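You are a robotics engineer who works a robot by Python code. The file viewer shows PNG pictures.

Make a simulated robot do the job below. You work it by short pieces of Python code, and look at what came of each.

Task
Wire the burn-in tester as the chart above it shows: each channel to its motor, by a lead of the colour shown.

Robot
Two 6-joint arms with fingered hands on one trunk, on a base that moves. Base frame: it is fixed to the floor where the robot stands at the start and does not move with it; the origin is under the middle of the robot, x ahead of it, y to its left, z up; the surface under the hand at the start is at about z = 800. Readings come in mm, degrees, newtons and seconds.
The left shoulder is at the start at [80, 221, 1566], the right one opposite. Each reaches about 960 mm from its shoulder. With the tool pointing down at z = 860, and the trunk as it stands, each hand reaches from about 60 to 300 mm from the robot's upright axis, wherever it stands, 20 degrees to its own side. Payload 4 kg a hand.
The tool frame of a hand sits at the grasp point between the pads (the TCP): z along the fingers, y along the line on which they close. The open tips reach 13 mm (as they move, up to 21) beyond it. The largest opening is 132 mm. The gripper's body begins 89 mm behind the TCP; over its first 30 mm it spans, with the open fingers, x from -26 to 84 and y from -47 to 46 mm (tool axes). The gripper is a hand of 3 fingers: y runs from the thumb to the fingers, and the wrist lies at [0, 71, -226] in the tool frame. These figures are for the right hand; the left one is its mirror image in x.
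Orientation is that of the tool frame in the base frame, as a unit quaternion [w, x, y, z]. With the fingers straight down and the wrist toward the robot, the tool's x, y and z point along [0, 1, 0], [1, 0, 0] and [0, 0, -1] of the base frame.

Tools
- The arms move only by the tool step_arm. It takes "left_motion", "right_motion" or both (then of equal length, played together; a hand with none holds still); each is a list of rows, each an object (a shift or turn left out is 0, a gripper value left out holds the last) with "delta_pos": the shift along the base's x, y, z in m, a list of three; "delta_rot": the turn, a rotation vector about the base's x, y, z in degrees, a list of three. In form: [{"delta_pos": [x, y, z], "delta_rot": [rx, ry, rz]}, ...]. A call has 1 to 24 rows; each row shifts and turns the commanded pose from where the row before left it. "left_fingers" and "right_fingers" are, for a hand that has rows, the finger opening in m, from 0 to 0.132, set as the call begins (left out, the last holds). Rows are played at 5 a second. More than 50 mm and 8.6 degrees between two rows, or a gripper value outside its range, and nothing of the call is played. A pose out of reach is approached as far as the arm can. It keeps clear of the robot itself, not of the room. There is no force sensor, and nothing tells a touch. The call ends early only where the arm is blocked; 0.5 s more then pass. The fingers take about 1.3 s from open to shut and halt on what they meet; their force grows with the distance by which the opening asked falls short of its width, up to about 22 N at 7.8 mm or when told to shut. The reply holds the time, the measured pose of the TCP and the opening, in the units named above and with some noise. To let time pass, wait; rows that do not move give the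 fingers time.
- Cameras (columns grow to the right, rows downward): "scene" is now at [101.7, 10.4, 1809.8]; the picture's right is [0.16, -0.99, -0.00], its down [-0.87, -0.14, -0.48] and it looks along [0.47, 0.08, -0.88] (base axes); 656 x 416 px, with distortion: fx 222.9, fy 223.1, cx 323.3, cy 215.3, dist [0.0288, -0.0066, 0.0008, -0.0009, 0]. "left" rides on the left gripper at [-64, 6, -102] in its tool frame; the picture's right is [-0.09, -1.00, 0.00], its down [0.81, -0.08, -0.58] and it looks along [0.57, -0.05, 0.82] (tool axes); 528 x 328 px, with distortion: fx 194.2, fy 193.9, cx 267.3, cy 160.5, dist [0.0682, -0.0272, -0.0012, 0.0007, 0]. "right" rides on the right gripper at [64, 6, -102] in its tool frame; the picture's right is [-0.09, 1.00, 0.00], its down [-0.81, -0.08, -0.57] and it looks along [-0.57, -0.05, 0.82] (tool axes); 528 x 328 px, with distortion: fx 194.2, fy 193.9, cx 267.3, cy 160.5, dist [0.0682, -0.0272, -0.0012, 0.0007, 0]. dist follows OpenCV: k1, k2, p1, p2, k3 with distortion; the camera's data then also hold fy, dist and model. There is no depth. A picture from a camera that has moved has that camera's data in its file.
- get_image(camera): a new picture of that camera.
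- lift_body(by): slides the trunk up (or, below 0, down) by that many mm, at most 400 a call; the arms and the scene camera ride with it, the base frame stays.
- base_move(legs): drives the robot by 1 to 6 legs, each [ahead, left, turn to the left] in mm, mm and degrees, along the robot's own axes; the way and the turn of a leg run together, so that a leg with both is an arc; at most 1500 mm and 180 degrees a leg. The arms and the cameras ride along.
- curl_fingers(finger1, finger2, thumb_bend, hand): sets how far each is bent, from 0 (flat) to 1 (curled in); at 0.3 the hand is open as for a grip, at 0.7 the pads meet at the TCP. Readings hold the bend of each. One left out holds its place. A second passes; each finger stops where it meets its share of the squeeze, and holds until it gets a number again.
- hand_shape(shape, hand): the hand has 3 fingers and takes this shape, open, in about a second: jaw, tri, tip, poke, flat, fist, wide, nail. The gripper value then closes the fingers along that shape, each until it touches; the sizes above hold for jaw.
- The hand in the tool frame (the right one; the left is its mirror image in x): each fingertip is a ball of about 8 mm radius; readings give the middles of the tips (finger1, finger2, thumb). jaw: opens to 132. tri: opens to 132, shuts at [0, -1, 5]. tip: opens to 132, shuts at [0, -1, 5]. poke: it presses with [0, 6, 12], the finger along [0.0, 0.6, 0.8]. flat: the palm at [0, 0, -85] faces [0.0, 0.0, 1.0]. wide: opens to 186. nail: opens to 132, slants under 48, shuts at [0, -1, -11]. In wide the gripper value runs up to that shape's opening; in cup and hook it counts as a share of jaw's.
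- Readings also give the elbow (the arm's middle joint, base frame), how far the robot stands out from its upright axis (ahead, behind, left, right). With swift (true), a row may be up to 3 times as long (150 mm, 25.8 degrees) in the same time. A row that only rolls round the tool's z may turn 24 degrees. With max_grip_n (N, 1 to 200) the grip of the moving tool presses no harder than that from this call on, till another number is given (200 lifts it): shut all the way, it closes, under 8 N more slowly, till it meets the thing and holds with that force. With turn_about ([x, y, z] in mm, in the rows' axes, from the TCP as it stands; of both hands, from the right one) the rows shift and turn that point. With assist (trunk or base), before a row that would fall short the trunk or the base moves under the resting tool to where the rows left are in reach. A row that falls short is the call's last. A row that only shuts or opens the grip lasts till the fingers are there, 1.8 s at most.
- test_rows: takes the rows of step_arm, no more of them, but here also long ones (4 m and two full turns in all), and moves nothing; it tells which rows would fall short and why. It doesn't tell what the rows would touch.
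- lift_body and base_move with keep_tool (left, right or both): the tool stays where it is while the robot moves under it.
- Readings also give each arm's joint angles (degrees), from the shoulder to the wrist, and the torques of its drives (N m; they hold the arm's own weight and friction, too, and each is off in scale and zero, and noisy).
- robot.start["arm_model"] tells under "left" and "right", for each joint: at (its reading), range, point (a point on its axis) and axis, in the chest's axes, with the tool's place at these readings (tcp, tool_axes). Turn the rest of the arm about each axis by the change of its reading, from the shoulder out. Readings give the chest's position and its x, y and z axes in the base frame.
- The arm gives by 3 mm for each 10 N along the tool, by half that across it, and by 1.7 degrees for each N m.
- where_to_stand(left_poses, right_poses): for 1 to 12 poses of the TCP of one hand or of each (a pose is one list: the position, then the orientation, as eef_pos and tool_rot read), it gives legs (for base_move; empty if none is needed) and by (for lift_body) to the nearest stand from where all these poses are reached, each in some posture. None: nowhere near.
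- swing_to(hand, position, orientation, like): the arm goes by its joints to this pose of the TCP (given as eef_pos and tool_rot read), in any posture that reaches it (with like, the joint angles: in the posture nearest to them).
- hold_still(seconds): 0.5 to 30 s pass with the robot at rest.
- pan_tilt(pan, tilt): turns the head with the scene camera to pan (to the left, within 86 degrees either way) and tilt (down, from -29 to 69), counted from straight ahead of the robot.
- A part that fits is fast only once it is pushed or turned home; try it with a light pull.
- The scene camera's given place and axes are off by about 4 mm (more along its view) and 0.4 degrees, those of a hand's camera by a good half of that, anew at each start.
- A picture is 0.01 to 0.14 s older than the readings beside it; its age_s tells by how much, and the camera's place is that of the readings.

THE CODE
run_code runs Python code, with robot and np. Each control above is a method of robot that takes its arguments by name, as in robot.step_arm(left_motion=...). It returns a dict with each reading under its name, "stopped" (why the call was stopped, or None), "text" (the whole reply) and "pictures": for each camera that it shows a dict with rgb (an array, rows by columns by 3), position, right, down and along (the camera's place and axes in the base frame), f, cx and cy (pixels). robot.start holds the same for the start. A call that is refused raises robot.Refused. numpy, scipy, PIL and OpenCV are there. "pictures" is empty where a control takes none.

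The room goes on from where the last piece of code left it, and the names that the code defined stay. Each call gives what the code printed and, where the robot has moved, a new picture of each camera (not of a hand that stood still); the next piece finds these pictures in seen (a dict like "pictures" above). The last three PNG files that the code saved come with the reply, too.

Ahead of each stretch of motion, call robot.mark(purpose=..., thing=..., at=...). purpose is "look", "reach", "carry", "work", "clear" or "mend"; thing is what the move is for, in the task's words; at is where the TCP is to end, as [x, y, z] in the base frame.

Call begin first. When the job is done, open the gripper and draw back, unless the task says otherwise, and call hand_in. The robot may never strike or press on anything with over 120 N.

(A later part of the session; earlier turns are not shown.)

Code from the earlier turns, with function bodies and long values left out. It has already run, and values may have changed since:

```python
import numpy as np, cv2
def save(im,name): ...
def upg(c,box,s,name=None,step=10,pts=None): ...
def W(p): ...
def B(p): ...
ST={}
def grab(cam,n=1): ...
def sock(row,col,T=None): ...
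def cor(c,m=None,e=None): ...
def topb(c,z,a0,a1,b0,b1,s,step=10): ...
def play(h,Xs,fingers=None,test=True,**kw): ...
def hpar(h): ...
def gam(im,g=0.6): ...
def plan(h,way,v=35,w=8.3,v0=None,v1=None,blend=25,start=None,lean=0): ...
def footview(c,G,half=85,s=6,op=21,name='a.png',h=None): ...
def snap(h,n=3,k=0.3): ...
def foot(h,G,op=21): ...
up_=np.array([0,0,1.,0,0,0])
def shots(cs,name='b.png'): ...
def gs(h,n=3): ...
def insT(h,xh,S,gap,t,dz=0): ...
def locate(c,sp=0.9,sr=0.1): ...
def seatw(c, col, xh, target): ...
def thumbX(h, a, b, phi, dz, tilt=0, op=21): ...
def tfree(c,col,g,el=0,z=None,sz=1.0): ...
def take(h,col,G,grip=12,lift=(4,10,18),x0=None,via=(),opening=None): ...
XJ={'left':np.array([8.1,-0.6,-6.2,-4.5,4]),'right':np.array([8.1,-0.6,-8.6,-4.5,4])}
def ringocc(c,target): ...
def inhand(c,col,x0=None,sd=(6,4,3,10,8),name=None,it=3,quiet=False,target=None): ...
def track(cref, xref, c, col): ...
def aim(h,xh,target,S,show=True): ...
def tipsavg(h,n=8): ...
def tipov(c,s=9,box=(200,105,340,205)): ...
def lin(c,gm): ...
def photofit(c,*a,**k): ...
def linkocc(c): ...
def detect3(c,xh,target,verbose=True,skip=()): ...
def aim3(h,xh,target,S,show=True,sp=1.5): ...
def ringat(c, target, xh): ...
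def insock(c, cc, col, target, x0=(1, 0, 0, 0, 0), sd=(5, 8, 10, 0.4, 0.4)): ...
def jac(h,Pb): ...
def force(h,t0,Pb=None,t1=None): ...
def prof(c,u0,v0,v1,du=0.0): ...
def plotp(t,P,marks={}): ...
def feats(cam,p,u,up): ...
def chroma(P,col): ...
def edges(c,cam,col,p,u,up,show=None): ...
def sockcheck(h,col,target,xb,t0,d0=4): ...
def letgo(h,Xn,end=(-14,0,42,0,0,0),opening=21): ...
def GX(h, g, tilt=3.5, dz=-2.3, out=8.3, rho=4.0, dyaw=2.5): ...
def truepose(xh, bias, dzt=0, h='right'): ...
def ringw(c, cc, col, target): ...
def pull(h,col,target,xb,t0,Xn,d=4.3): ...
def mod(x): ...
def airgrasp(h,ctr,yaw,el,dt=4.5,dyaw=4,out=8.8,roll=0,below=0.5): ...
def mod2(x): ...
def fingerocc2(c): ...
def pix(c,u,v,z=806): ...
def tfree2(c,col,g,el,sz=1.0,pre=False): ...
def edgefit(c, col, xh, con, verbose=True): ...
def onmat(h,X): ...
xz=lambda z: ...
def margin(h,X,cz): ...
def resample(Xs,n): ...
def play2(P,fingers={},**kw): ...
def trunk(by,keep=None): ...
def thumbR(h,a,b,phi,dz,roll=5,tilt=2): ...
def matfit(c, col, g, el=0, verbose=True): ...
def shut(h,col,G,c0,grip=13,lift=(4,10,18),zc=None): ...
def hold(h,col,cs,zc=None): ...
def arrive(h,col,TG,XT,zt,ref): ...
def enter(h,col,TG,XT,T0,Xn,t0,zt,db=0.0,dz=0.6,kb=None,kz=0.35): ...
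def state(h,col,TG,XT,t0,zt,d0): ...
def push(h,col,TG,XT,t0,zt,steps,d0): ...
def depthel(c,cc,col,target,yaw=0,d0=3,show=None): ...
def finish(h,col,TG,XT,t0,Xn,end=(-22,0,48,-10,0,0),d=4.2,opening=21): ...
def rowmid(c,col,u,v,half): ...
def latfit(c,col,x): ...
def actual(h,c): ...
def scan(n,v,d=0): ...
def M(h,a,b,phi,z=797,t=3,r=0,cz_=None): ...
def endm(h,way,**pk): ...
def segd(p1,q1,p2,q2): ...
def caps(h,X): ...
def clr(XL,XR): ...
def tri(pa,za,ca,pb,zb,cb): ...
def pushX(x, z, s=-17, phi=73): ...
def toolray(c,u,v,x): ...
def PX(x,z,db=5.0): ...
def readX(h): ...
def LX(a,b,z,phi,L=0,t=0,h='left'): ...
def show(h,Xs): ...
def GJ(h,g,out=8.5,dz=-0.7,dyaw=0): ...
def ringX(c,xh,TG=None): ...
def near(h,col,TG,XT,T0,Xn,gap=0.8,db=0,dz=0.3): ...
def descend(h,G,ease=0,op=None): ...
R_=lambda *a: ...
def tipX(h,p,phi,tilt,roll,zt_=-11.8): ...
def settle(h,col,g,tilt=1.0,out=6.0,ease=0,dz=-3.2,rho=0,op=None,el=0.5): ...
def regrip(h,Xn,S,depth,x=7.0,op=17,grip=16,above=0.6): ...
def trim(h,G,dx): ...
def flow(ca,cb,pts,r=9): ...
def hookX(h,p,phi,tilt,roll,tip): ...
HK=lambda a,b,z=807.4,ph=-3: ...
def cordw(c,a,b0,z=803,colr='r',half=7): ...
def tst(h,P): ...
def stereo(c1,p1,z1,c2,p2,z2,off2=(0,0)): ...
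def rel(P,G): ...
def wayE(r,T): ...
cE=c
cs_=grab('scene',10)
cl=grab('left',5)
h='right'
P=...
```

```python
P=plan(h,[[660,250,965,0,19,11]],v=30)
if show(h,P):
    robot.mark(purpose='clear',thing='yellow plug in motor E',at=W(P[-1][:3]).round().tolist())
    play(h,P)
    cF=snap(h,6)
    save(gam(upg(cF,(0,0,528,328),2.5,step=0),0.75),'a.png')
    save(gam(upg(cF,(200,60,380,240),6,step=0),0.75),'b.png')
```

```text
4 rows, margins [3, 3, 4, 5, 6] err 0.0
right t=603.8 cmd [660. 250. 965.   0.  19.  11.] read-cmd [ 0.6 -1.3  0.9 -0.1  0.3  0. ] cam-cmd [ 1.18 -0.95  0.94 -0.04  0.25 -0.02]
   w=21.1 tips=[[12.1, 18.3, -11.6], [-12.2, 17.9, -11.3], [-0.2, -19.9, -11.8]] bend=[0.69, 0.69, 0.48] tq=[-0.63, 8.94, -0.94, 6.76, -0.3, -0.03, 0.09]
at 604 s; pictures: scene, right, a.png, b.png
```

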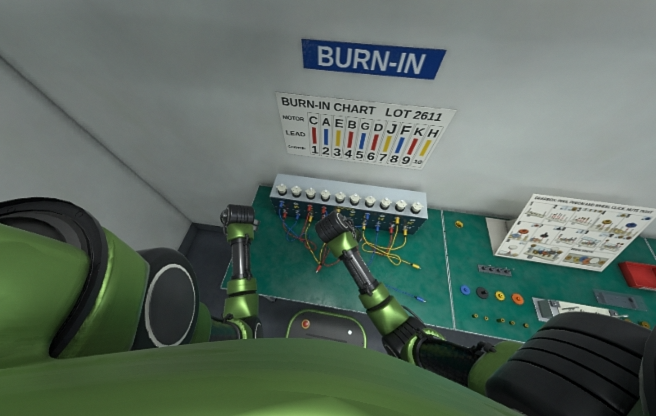

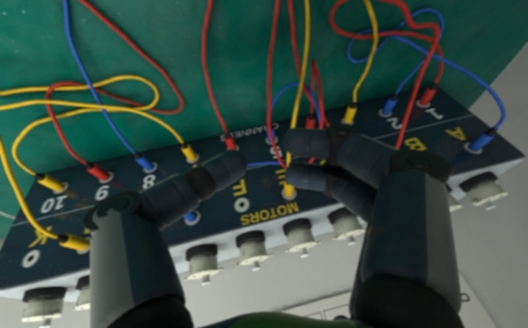

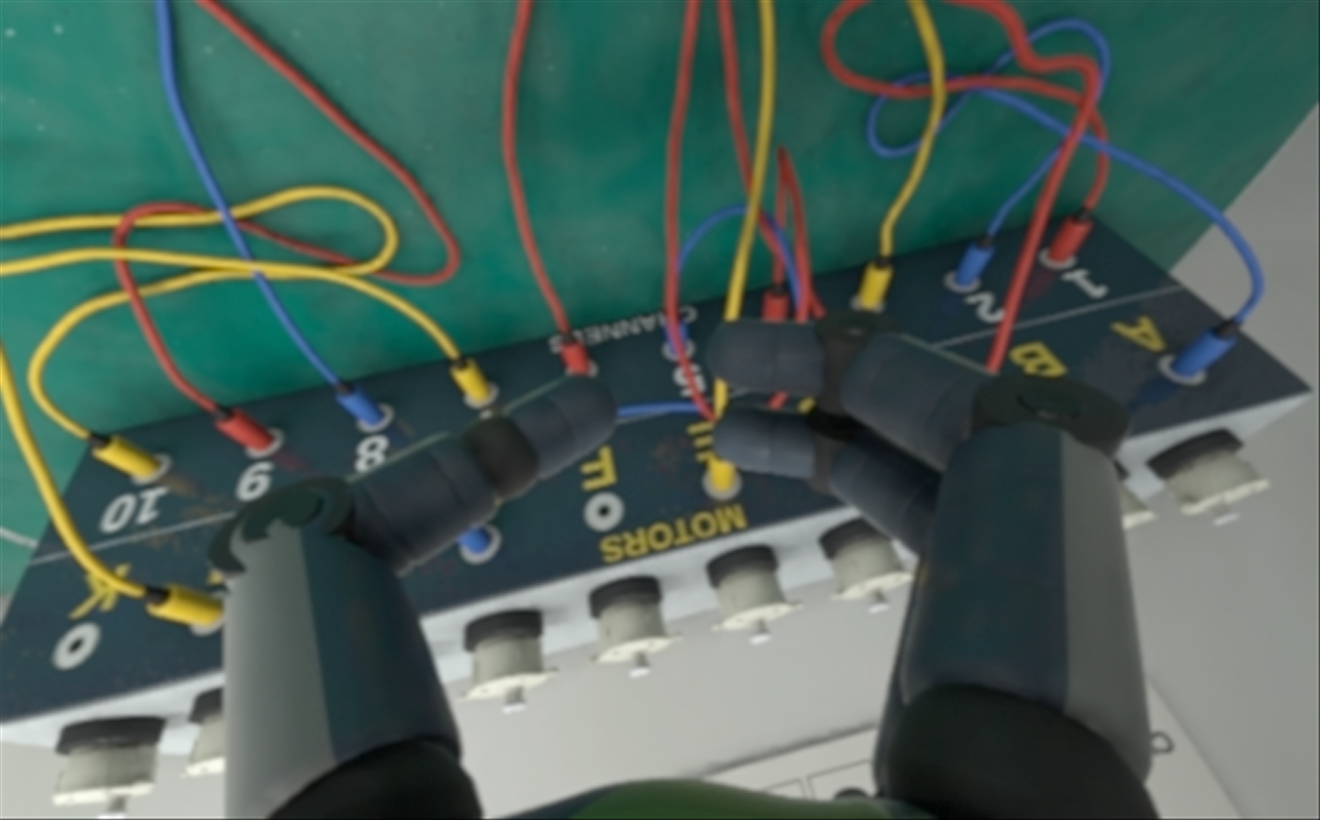

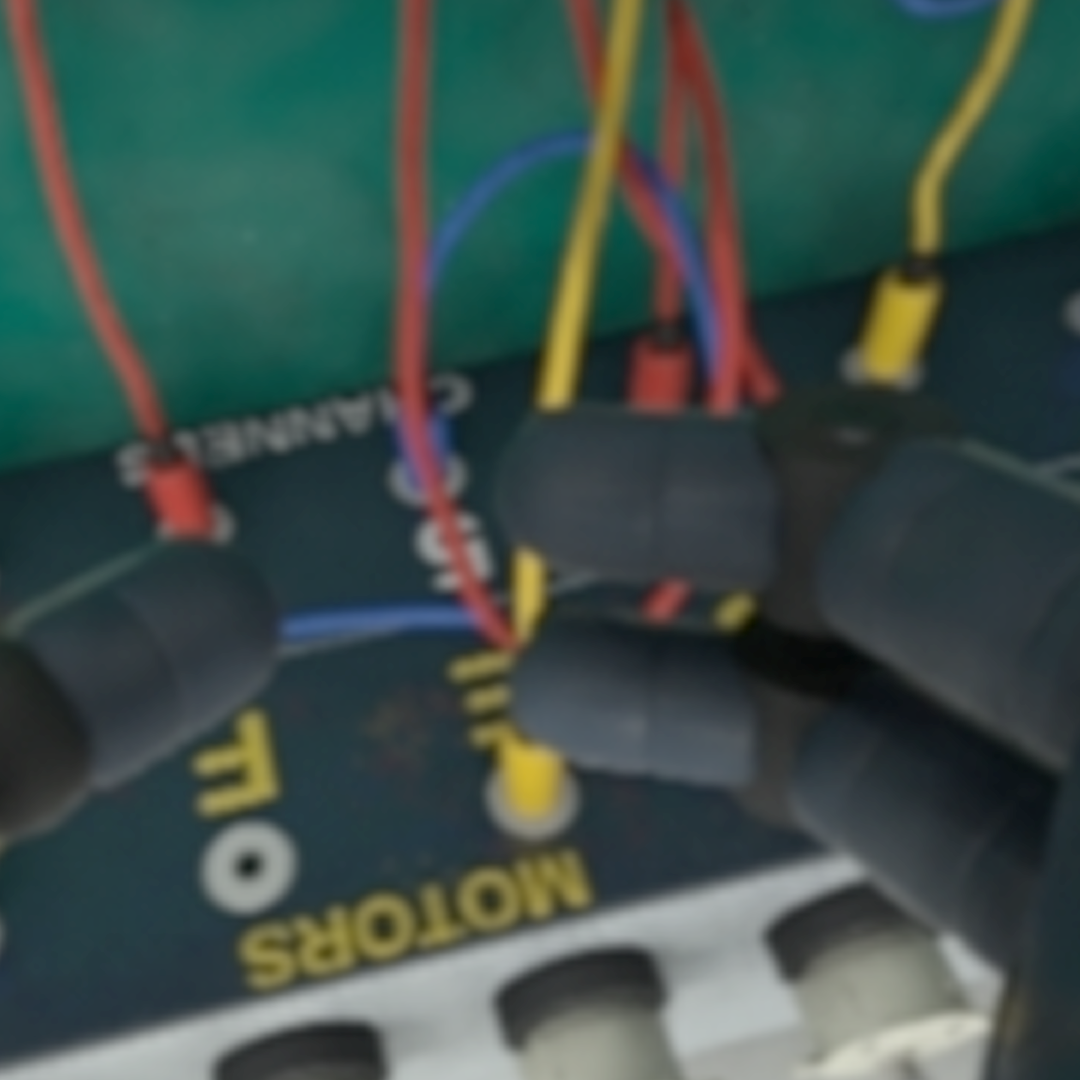

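```python
cs_=grab('scene',12)
save(gam(upg(cs_,(270,180,440,310),7.5,step=0),0.7),'a.png')
save(gam(topb(cor(cF),804,560,800,-130,420,2.4,20),0.75),'b.png')
```

```text
at 604 s; pictures: a.png, b.png
```

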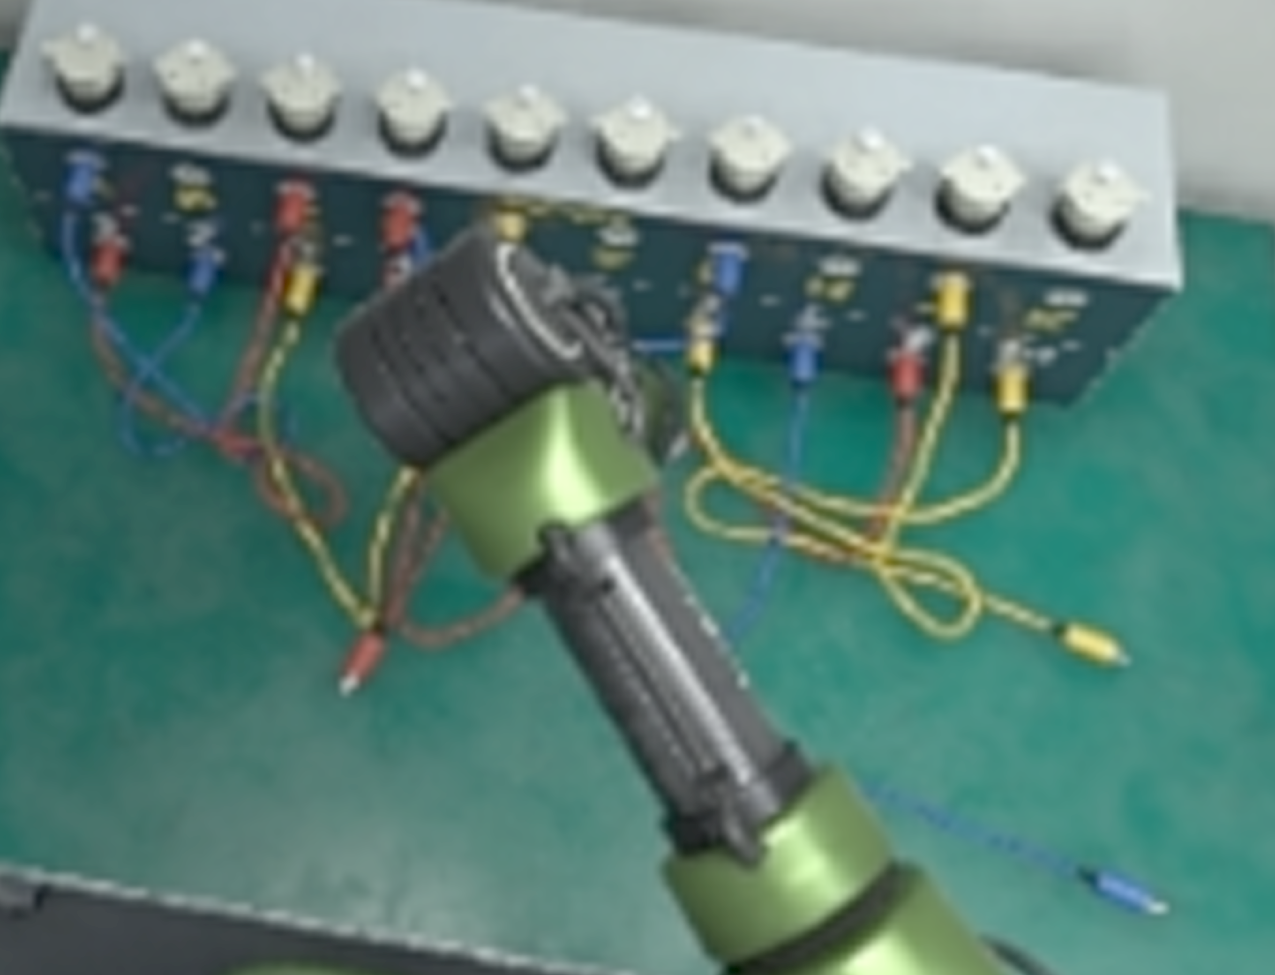

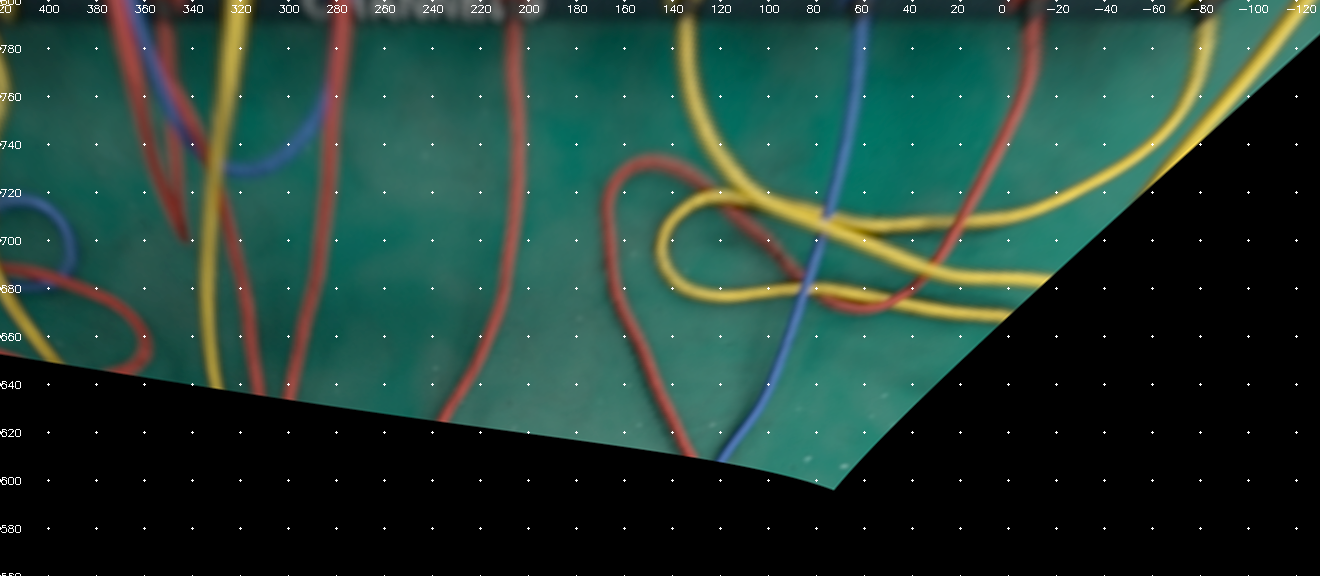

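```python
save(gam(topb(cor(cs_),805,440,760,-180,160,3.4,20),0.75),'a.png')
save(gam(topb(cor(cs_),805,440,760,220,560,3.4,20),0.75),'b.png')
```

```text
at 604 s; pictures: a.png, b.png
```

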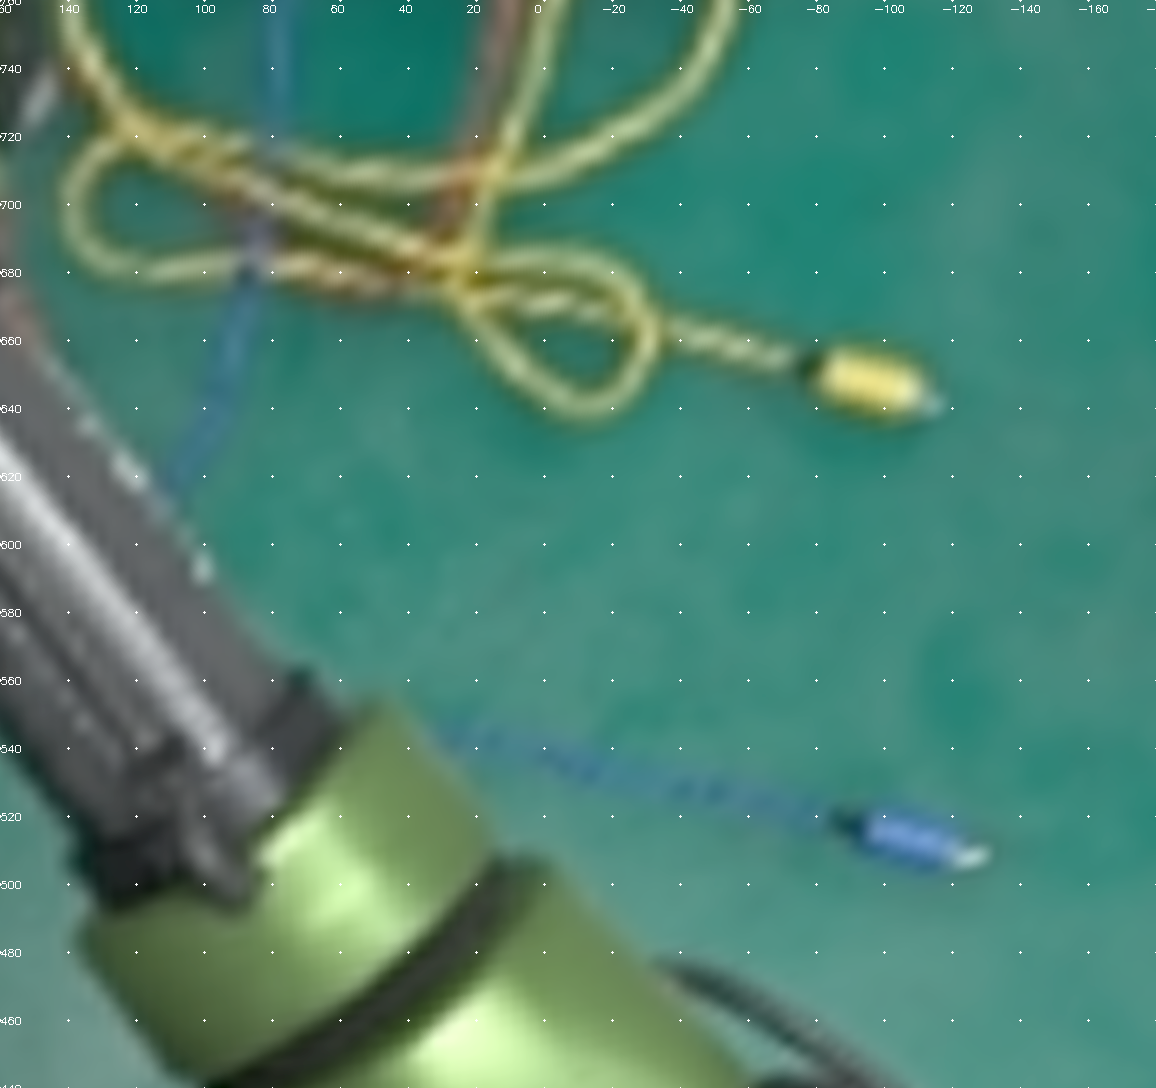

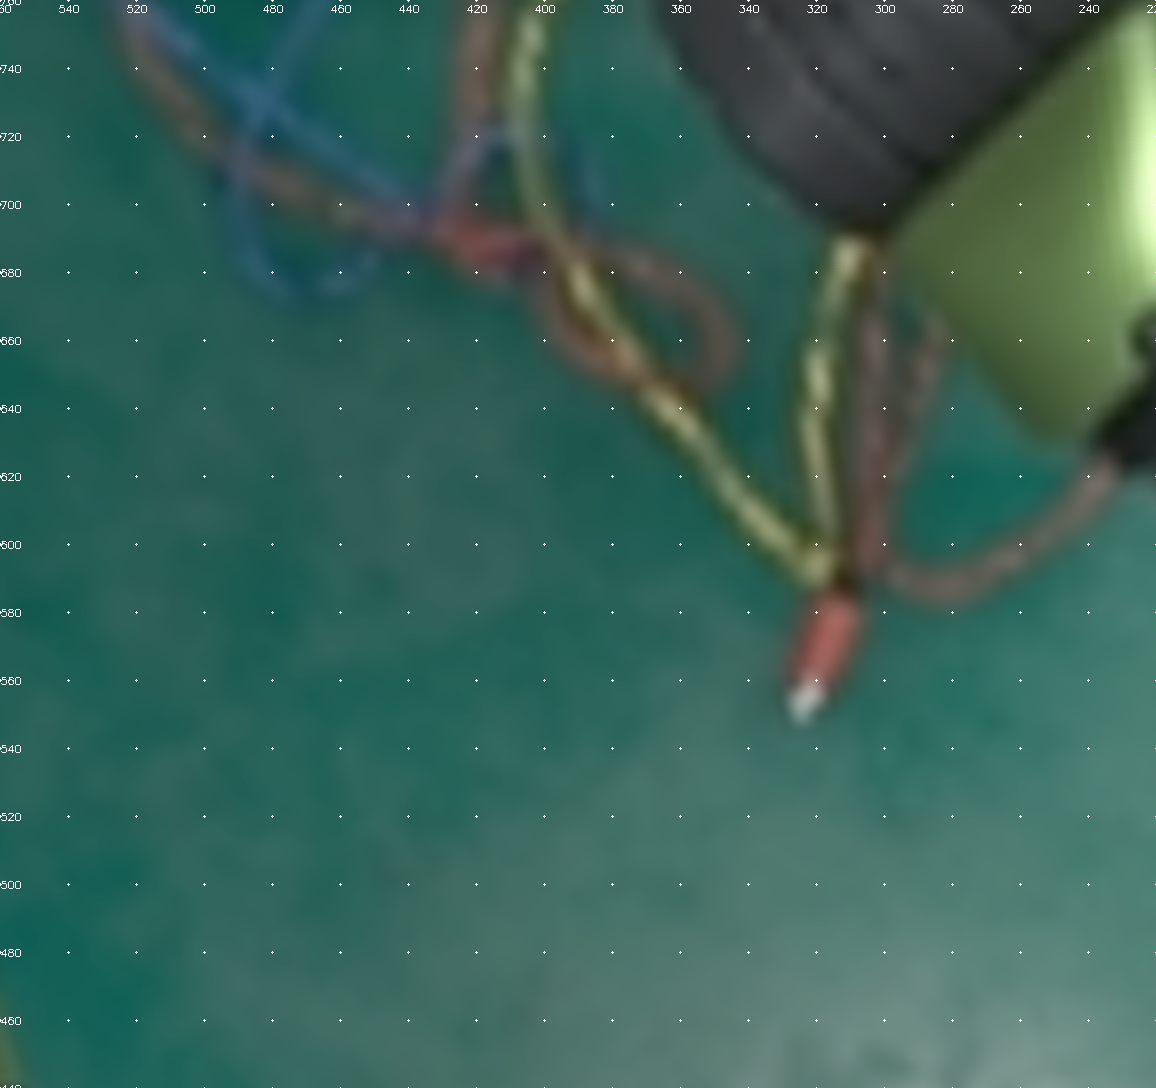

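```python
h='right'
for cz in (1518.6,1545,1560,1580):
    print(cz,'Y3b',M(h,644,-91,-105,797,1,0,cz),'|',M(h,644,-91,-105,822,1,0,cz),'| R3b',M(h,525,60,-163,797,1,0,cz),'| B3b',M(h,508,-103,-103,797,1,0,cz),'|',M(h,508,-103,-103,822,1,0,cz))
    print('     H',M(h,770,88,5,926,2,0,cz),'| K',M(h,770,-36,5,926,2,0,cz),'| F',M(h,775,212,5,926,2,0,cz))
```

```text
1518.6 Y3b 3(e 58) | -- | R3b 21(e 90) | B3b 0(e 83) | --
     H 17(e 78) | K 25(e 82) | F 12(e 64)
1545 Y3b 9(e 49) | 3(e 58) | R3b 25(e 84) | B3b 5(e 76) | 0(e 82)
     H 20(e 73) | K 29(e 77) | F 16(e 58)
1560 Y3b 13(e 43) | 7(e 53) | R3b 27(e 80) | B3b 8(e 72) | 3(e 79)
     H 22(e 70) | K 31(e 74) | F 19(e 54)
1580 Y3b 20(e 32) | 12(e 45) | R3b 30(e 75) | B3b 12(e 66) | 7(e 74)
     H 25(e 65) | K 34(e 70) | F 22(e 48)
at 604 s; pictures: none, as the robot has not moved
```

```python
for cz in (1518.6,1545,1560,1570,1580):
    print(cz,'park',M('left',665,635,-5,935,16,0,cz),'| R2a',M('left',567,322,166,797,1,0,cz),'| B',M('left',780,460,-5,926,2,0,cz),'| right now',M('right',660,250,0,965,19,11,cz))
```

```text
1518.6 park 40(e107) | R2a 35(e 84) | B 21(e 78) | right now 6(e102)
1545 park 44(e103) | R2a 39(e 78) | B 25(e 73) | right now 10(e 98)
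1560 park 47(e100) | R2a 41(e 74) | B 27(e 70) | right now 12(e 95)
1570 park 49(e 98) | R2a 42(e 71) | B 28(e 68) | right now 13(e 94)
1580 park 51(e 96) | R2a 44(e 69) | B 30(e 66) | right now 14(e 92)
at 604 s; pictures: none, as the robot has not moved
```

```python
h='right'; col='y'; TG=(1,7); g0=np.array([644,-91,-102.])
G=GX(h,g0,tilt=1,rho=0,dyaw=3,out=5.7,dz=-3.2); print(G)
robot.mark(purpose='reach',thing='free plug of the yellow lead of channel 10',at=W(G[:3]).round().tolist())
trunk(55,keep='both')
way=[R_(640,120,945,-35,20,0),R_(635,-20,895,-75,16,0),R_(642,-82,848,-97,5,0),G+up_*22]
P=plan(h,way,v=38); show(h,P); print(tst(h,P)); print(P.round(0))
```

```text
[645.46 -85.65 793.61 -99.     1.     0.  ]
trunk 1517.3 -> 1570.7 None
14 rows, margins [13, 11, 9, 8, 7, 6, 6, 6, 6, 7, 6, 5, 6, 8, 11] err 0.0
every row is in reach
[[660. 250. 965.  -0.  19.  11.]
 [657. 227. 962.  -6.  18.  12.]
 [652. 198. 957. -14.  17.  13.]
 [647. 168. 952. -22.  15.  14.]
 [643. 137. 948. -30.  14.  15.]
 [640. 108. 940. -39.  12.  15.]
 [639.  79. 930. -47.  11.  15.]
 [638.  50. 920. -55.   9.  15.]
 [636.  21. 910. -63.   8.  15.]
 [636.  -7. 899. -71.   7.  15.]
 [636. -32. 885. -79.   5.  13.]
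 [639. -53. 870. -87.   3.  10.]
 [641. -73. 853. -94.   2.   6.]
 [644. -84. 831. -98.   1.   2.]
 [645. -86. 816. -99.   1.   0.]]
at 605 s; pictures: scene
```

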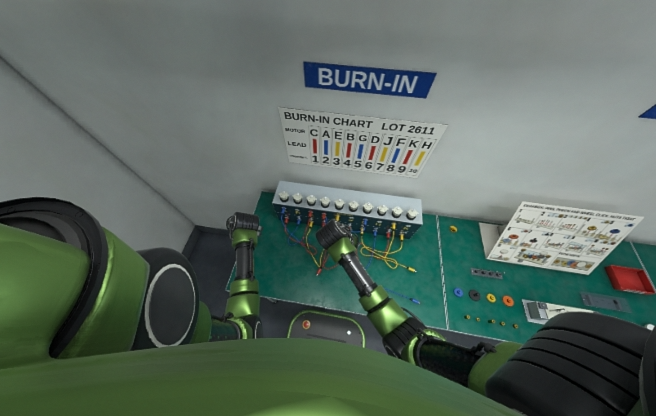

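```python
way=[R_(622,120,945,-35,21,0),R_(618,-20,895,-75,18,0),R_(638,-82,848,-97,6,0),G+up_*22]
P=plan(h,way,v=38)
if show(h,P):
    play(h,P,fingers=21)
    c=snap(h,5); g,im=matfit(c,col,g0,0.5); save(im,'b.png')
    G=GX(h,g,tilt=1,rho=0,dyaw=3,out=5.7,dz=-3.2); footview(c,G,70,7,op=21)
    cs_=grab('scene',12)
    save(gam(upg(cs_,(270,185,400,300),9,step=0),0.7),'c.png')
```

```text
14 rows, margins [13, 11, 9, 8, 7, 7, 7, 7, 8, 8, 8, 6, 6, 8, 11] err 0.0
right t=608.7 cmd [645.5 -85.6 815.6 -99.    1.    0. ] read-cmd [-1.6 -1.7 -0.2  0.2  0.2 -0. ] cam-cmd [-0.06 -1.38  0.94  0.24 -0.07  0.07]
   w=21.1 tips=[[12.1, 18.3, -11.6], [-12.2, 17.9, -11.3], [-0.2, -19.9, -11.8]] bend=[0.69, 0.69, 0.48] tq=[-0.92, 13.31, -0.82, 4.69, -0.05, -0.36, 0.06]
on mat [ 645.6   -88.26 -106.51    2.93   -0.57] z 805.5 rms 5.0
matfit [ 645.44  -88.79 -106.51  805.76    1.17] [ 0.09 -0.3   0.02]
at 609 s; pictures: scene, right, b.png, a.png, c.png
```

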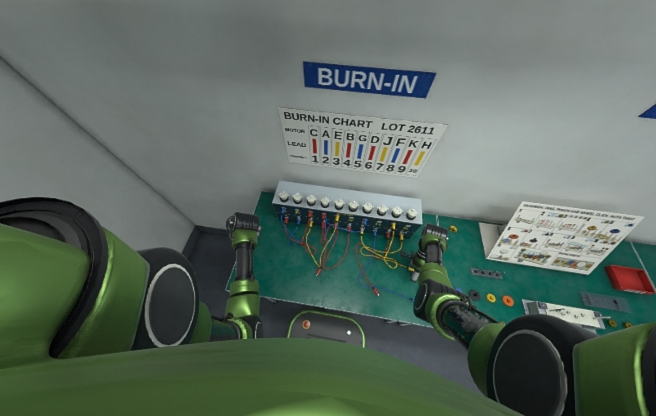

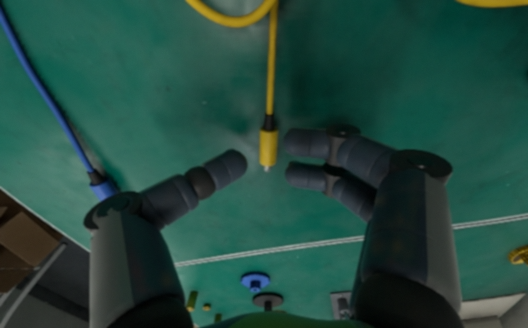

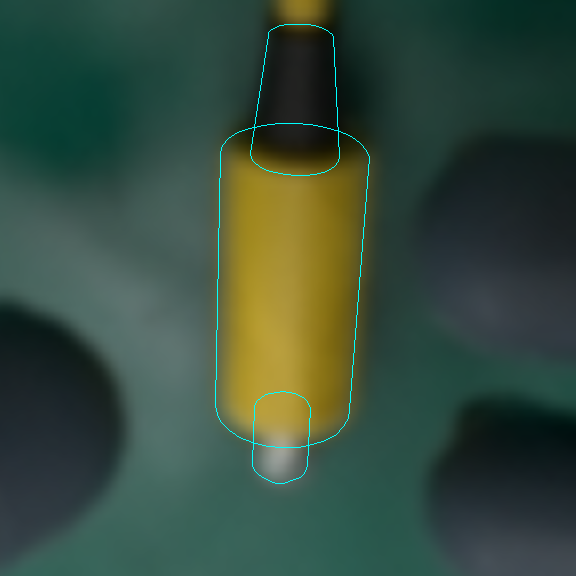

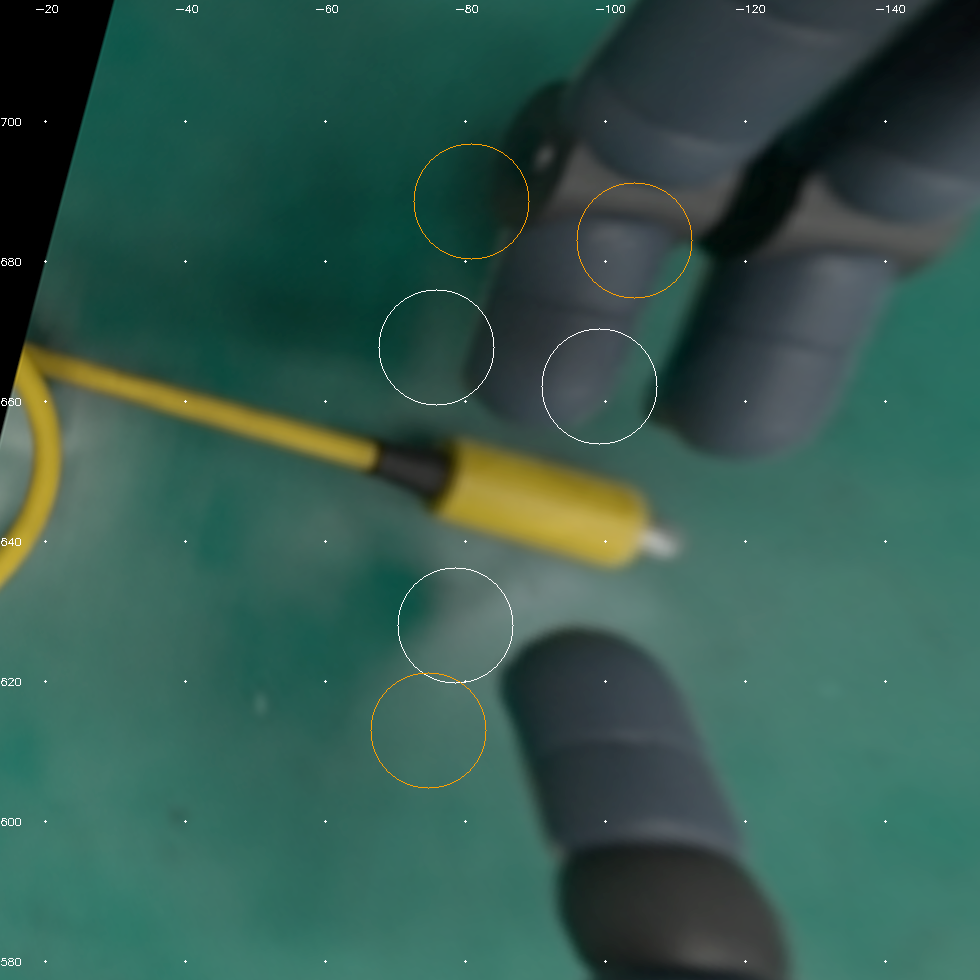

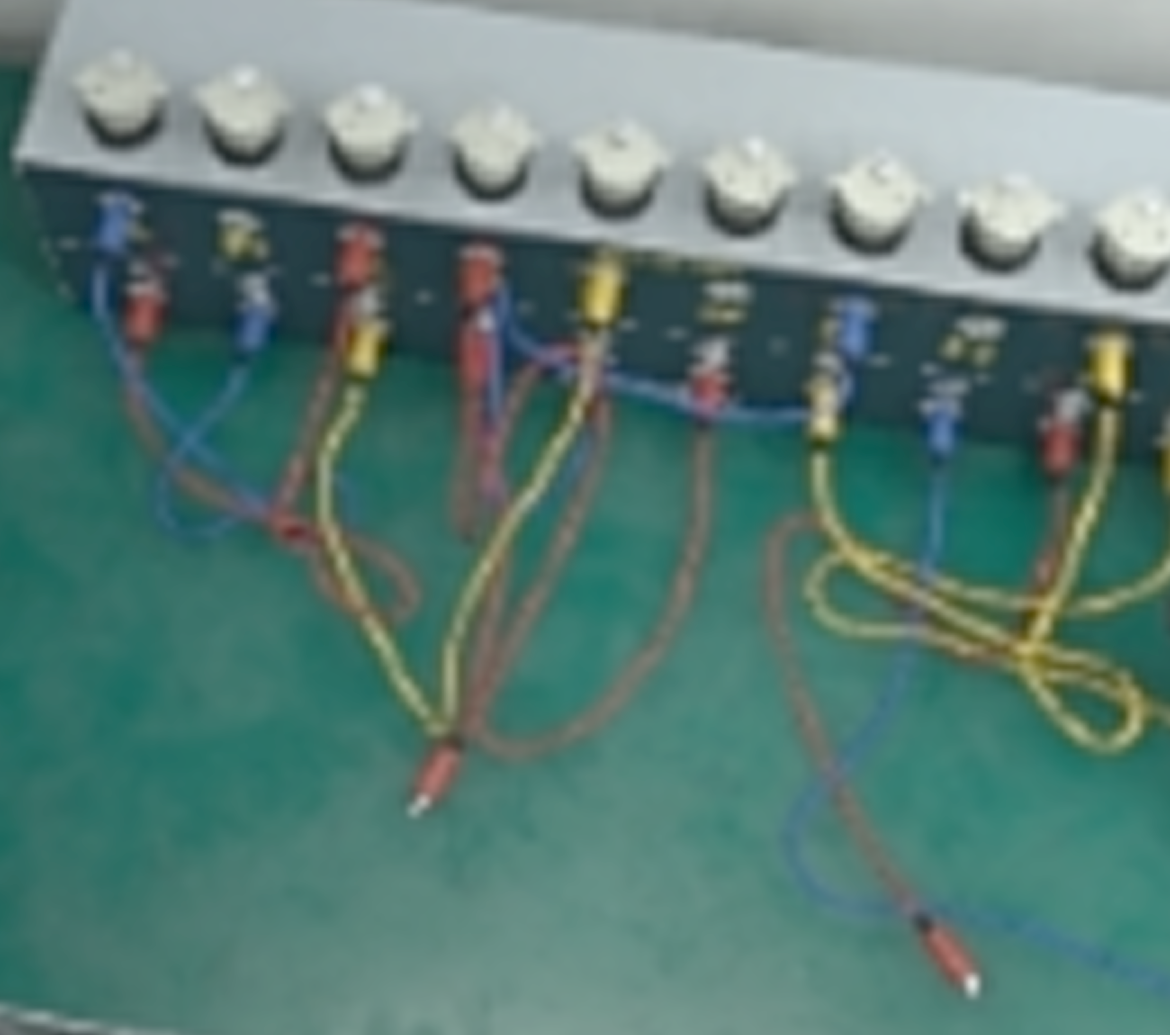

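```python
G,c0=settle(h,col,g,tilt=1,out=5.7,ease=0,el=0.5)
```

```text
right t=610.3 cmd [ 647.3  -83.6  801.6 -103.5    1.     0. ] read-cmd [ 1.   0.2 -0.3 -0.1  0.  -0. ] cam-cmd [-0.31 -0.25  0.29 -0.04 -0.03 -0.07]
   w=21.1 tips=[[12.1, 18.3, -11.6], [-12.2, 17.9, -11.3], [-0.2, -19.9, -11.8]] bend=[0.69, 0.69, 0.48] tq=[-1.18, 13.61, -0.79, 4.4, 0.11, -0.38, 0.12]
on mat [ 645.04  -88.84 -106.44    2.85    0.04] z 806.0 rms 6.4
matfit [ 644.8   -89.67 -106.44  805.87    1.68] [ 0.15 -0.51  0.04]
right t=611.0 cmd [ 646.7  -84.4  793.6 -103.4    1.     0. ] read-cmd [ 0.8  0.7  4.  -0.2  0.  -0.3] cam-cmd [-0.25  1.17  3.84 -0.16 -0.01 -0.28]
   w=21.8 tips=[[12.1, 18.3, -11.6], [-12.2, 17.9, -11.3], [0.3, -19.4, -12.2]] bend=[0.69, 0.69, 0.48] tq=[-0.54, 11.95, -0.87, 3.47, 0.18, 0.95, 0.0]
inhand [ 5.68 -0.17 -8.67 -2.81 -1.45] rms 5.4
edgefit [ 6.78 -0.17 -8.13 -2.81 -0.47] tip z -8.3 [ 0.16 -0.52  0.04  0.  ]
at [ 646.42  -83.27  797.85 -103.6     0.99   -0.28]
at 611 s; pictures: scene, right, b.png
```

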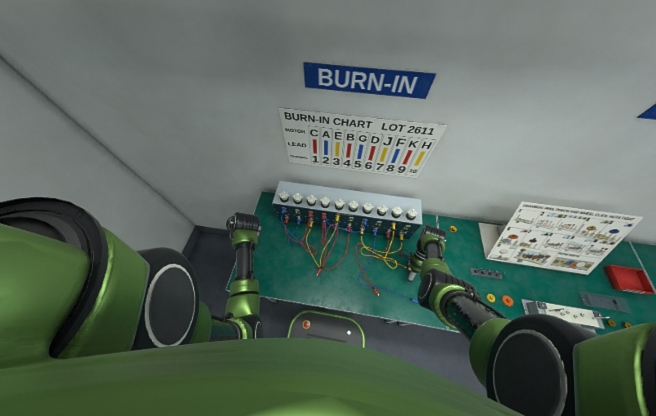

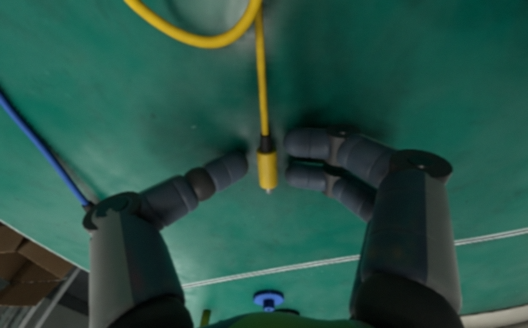

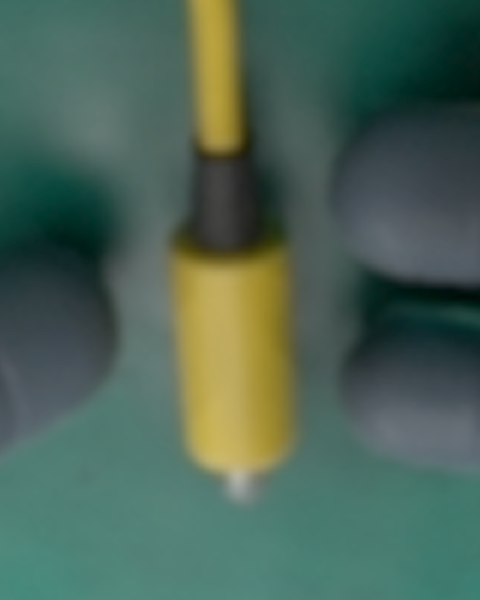

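```python
G,c0=trim(h,G,-0.9)
Xa=actual(h,c0); xa,_=inhand(c0,col,XJ[h]); Xa[2]=0.5*(Xa[2]+797.3); x=edgefit(c0,col,xa,onmat(h,Xa)); shots((c0,))
```

```text
right t=612.1 cmd [ 646.5  -85.3  793.6 -103.4    1.     0. ] read-cmd [ 0.7 -0.3  3.8 -0.2 -0.  -0.4] cam-cmd [-1.49  0.41  3.87 -0.1  -0.08 -0.37]
   w=21.0 tips=[[12.1, 18.3, -11.6], [-12.2, 17.9, -11.3], [-0.3, -19.6, -11.6]] bend=[0.69, 0.69, 0.48] tq=[-0.94, 12.01, -0.84, 3.46, 0.19, 1.13, 0.04]
inhand [ 4.62 -0.57 -8.27 -3.07 -1.04] rms 5.9
edgefit [ 5.55 -0.57 -8.06 -3.07 -0.18] tip z -8.1 [ 0.14 -0.46  0.04  0.  ]
at 612 s; pictures: scene, b.png
```

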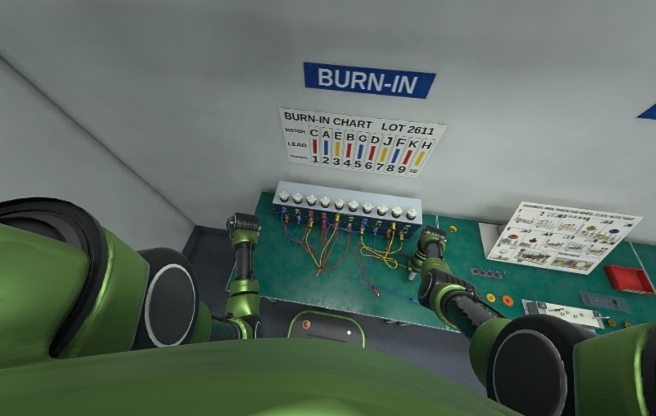

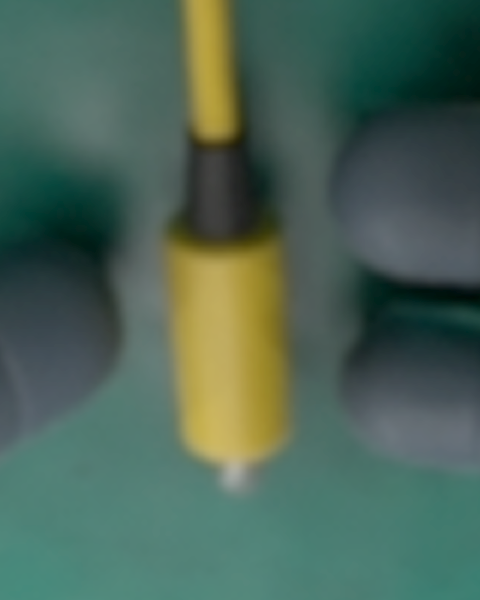

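```python
XT,zt,cs=shut(h,col,G,c0,lift=(4,9,13)); XT=latfit(cs[2],col,XT); print(XT,zt)
```

```text
right t=613.1 cmd [ 646.5  -85.3  793.6 -103.4    1.     0. ] read-cmd [ 1.5  0.2  2.4 -0.1 -0.1 -0.2] cam-cmd [ 1.79  0.45  1.85 -0.18 -0.1  -0.33]
   w=9.2 tips=[[12.1, 10.4, -10.7], [-11.6, 11.2, -10.3], [-0.6, -12.9, -13.9]] bend=[0.73, 0.73, 0.54] tq=[-0.21, 10.98, -0.89, 3.22, -0.04, 0.28, 0.07]
right t=614.3 cmd [ 646.5  -85.3  806.6 -103.4    1.     0. ] read-cmd [ 1.1 -0.3  0.3 -0.1 -0.  -0.1] cam-cmd [ 0.34  1.01  0.91 -0.17 -0.03 -0.14]
   w=9.1 tips=[[13.1, 9.9, -11.8], [-11.8, 9.7, -11.9], [-0.4, -12.0, -13.9]] bend=[0.74, 0.74, 0.54] tq=[-0.53, 12.5, -0.83, 4.88, -0.02, -0.52, 0.05]
height read 795.9
inhand [ 5.16 -1.39 -9.06 -6.49 -1.19] rms 7.3
inhand [ 5.54 -1.38 -9.12 -6.94 -1.66] rms 7.1
edgefit [ 6.01 -1.39 -8.8  -6.49 -0.1 ] tip z -8.8 [ 0.15 -0.51  0.04  0.  ]
edgefit [ 6.19 -1.38 -9.21 -6.94 -1.15] tip z -9.6 [ 0.17 -0.57  0.04 -0.01]
latfit [ 6.19 -1.17 -9.21 -5.83 -1.15] widths 9.4 16.4
[ 6.19 -1.17 -9.21 -5.83 -1.15] -9.085701308555148
at 614 s; pictures: scene, right, b.png
```

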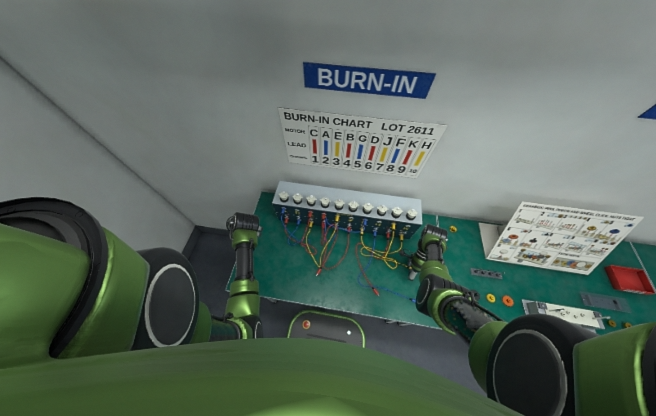

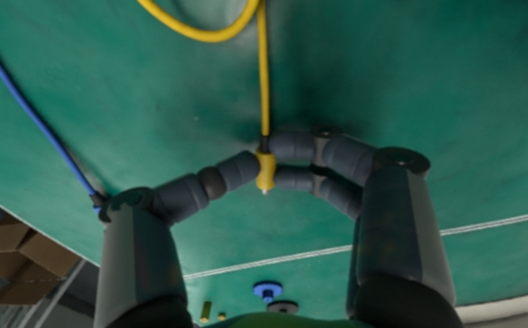

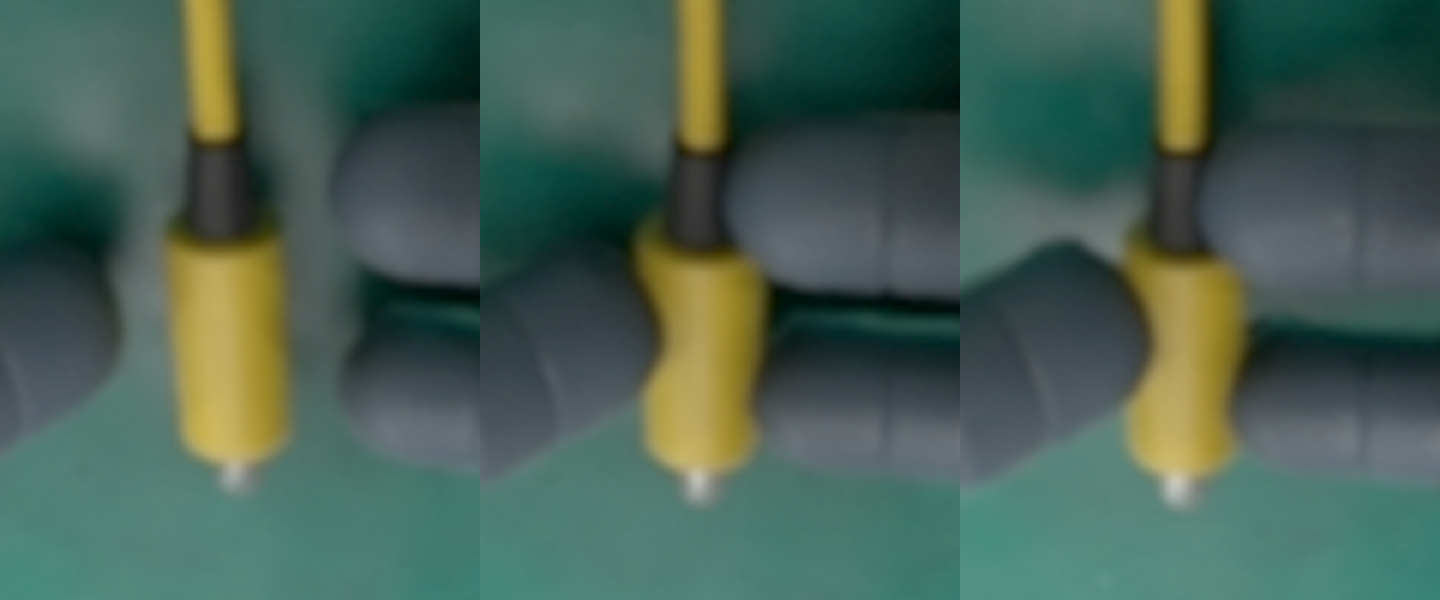

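```python
S=B(sock(*TG)); T0=0.9; F=insT(h,XT,S,5,T0,0.6); print(S,F)
way=[[636,-124,810,-105,2,0],[598,-164,820,-119,5,0],[520,-165,836,-134,8,0],[494,-120,846,-146,10,0]]
P1=plan(h,way,v=26,v0=9,v1=10,blend=35); ok=show(h,P1); print(tst(h,P1))
way2=[R_(495,-50,860,-118,14,4),R_(520,20,880,-75,22,4),R_(585,72,908,-35,14,4),[670,88,928,-3,5,0],F-[28,0,-2,0,0,0],F]
P2=plan(h,way2,v=28,v0=10,v1=7,start=P1[-1],blend=35); show(h,np.vstack([P1,P2[1:]])); print(P2.round(0))
```

```text
[793.88  87.85 934.55] [762.26  88.33 925.11   5.95   0.9    0.  ]
11 rows, margins [14, 14, 14, 13, 11, 8, 6, 4, 2, 1, 0, 0] err 0.0
every row is in reach
34 rows, margins [14, 14, 14, 13, 11, 8, 6, 4, 2, 1, 0, 0, 2, 4, 7, 10, 12, 13, 14, 15, 16, 15, 13, 11, 10, 10, 10, 11, 12, 14, 17, 19, 22, 23, 23] err 0.0
[[ 494. -120.  846. -146.   10.    0.]
 [ 494. -108.  848. -141.    9.    2.]
 [ 494.  -91.  852. -134.    7.    6.]
 [ 495.  -73.  855. -127.    5.    9.]
 [ 496.  -57.  859. -120.    4.   12.]
 [ 499.  -41.  863. -112.    4.   14.]
 [ 503.  -27.  867. -104.    5.   16.]
 [ 508.  -13.  871.  -95.    6.   18.]
 [ 514.    1.  875.  -87.    8.   19.]
 [ 521.   14.  879.  -78.    9.   19.]
 [ 531.   27.  884.  -70.   10.   19.]
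 [ 543.   38.  890.  -61.   11.   17.]
 [ 556.   49.  895.  -53.   12.   15.]
 [ 569.   59.  901.  -45.   13.   13.]
 [ 584.   67.  906.  -37.   13.   10.]
 [ 601.   74.  911.  -29.   12.    8.]
 [ 620.   79.  916.  -22.   10.    6.]
 [ 640.   82.  921.  -14.    8.    3.]
 [ 663.   86.  925.   -7.    6.    1.]
 [ 691.   88.  928.   -0.    4.    0.]
 [ 718.   88.  927.    4.    2.    0.]
 [ 740.   88.  927.    6.    1.    0.]
 [ 754.   88.  926.    6.    1.    0.]
 [ 762.   88.  925.    6.    1.    0.]]
at 614 s; pictures: scene
```

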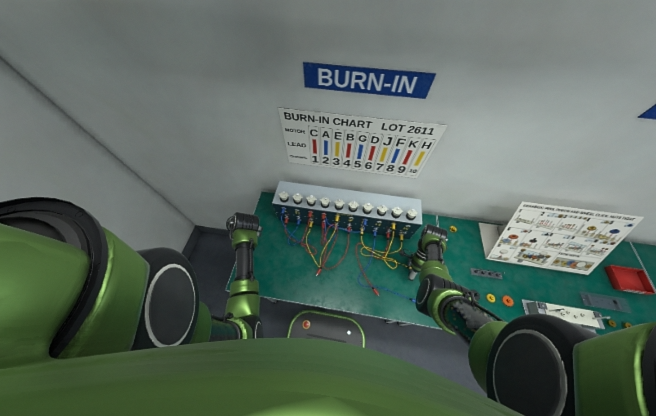

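```python
way=[[636,-124,810,-105,2,0],[598,-164,820,-119,3,1],[520,-165,834,-134,4,4],[494,-120,844,-144,5,5]]
P1=plan(h,way,v=26,v0=9,v1=10,blend=35)
if show(h,P1):
    robot.mark(purpose='carry',thing='yellow plug of channel 10 to motor H',at=W(F[:3]).round().tolist())
    play(h,P1)
    c=gs(h,4); shots((cs[2],c)); xe=edgefit(c,col,XT,xz(zt))
    cs_=grab('scene',10); save(gam(upg(cs_,(330,195,450,315),9,step=0),0.7),'a.png')
```

```text
11 rows, margins [14, 14, 14, 13, 11, 9, 7, 6, 5, 5, 5, 5] err 0.0
right t=616.9 cmd [ 494. -120.  844. -144.    5.    5.] read-cmd [ 0.5  0.6  1.5 -0.1  0.2  0.3] cam-cmd [ 0.64 -1.05 -0.8   0.03  0.07  0.13]
   w=9.2 tips=[[13.1, 9.9, -11.8], [-11.8, 9.7, -11.9], [-0.4, -12.0, -13.9]] bend=[0.74, 0.74, 0.54] tq=[-0.92, 4.67, -0.91, 5.87, 0.2, -0.34, 0.1]
edgefit [ 6.17 -1.17 -9.2  -5.83 -1.06] tip z -9.6 [ 0.2  -0.64  0.05 -0.01]
at 617 s; pictures: scene, right, b.png, a.png
```

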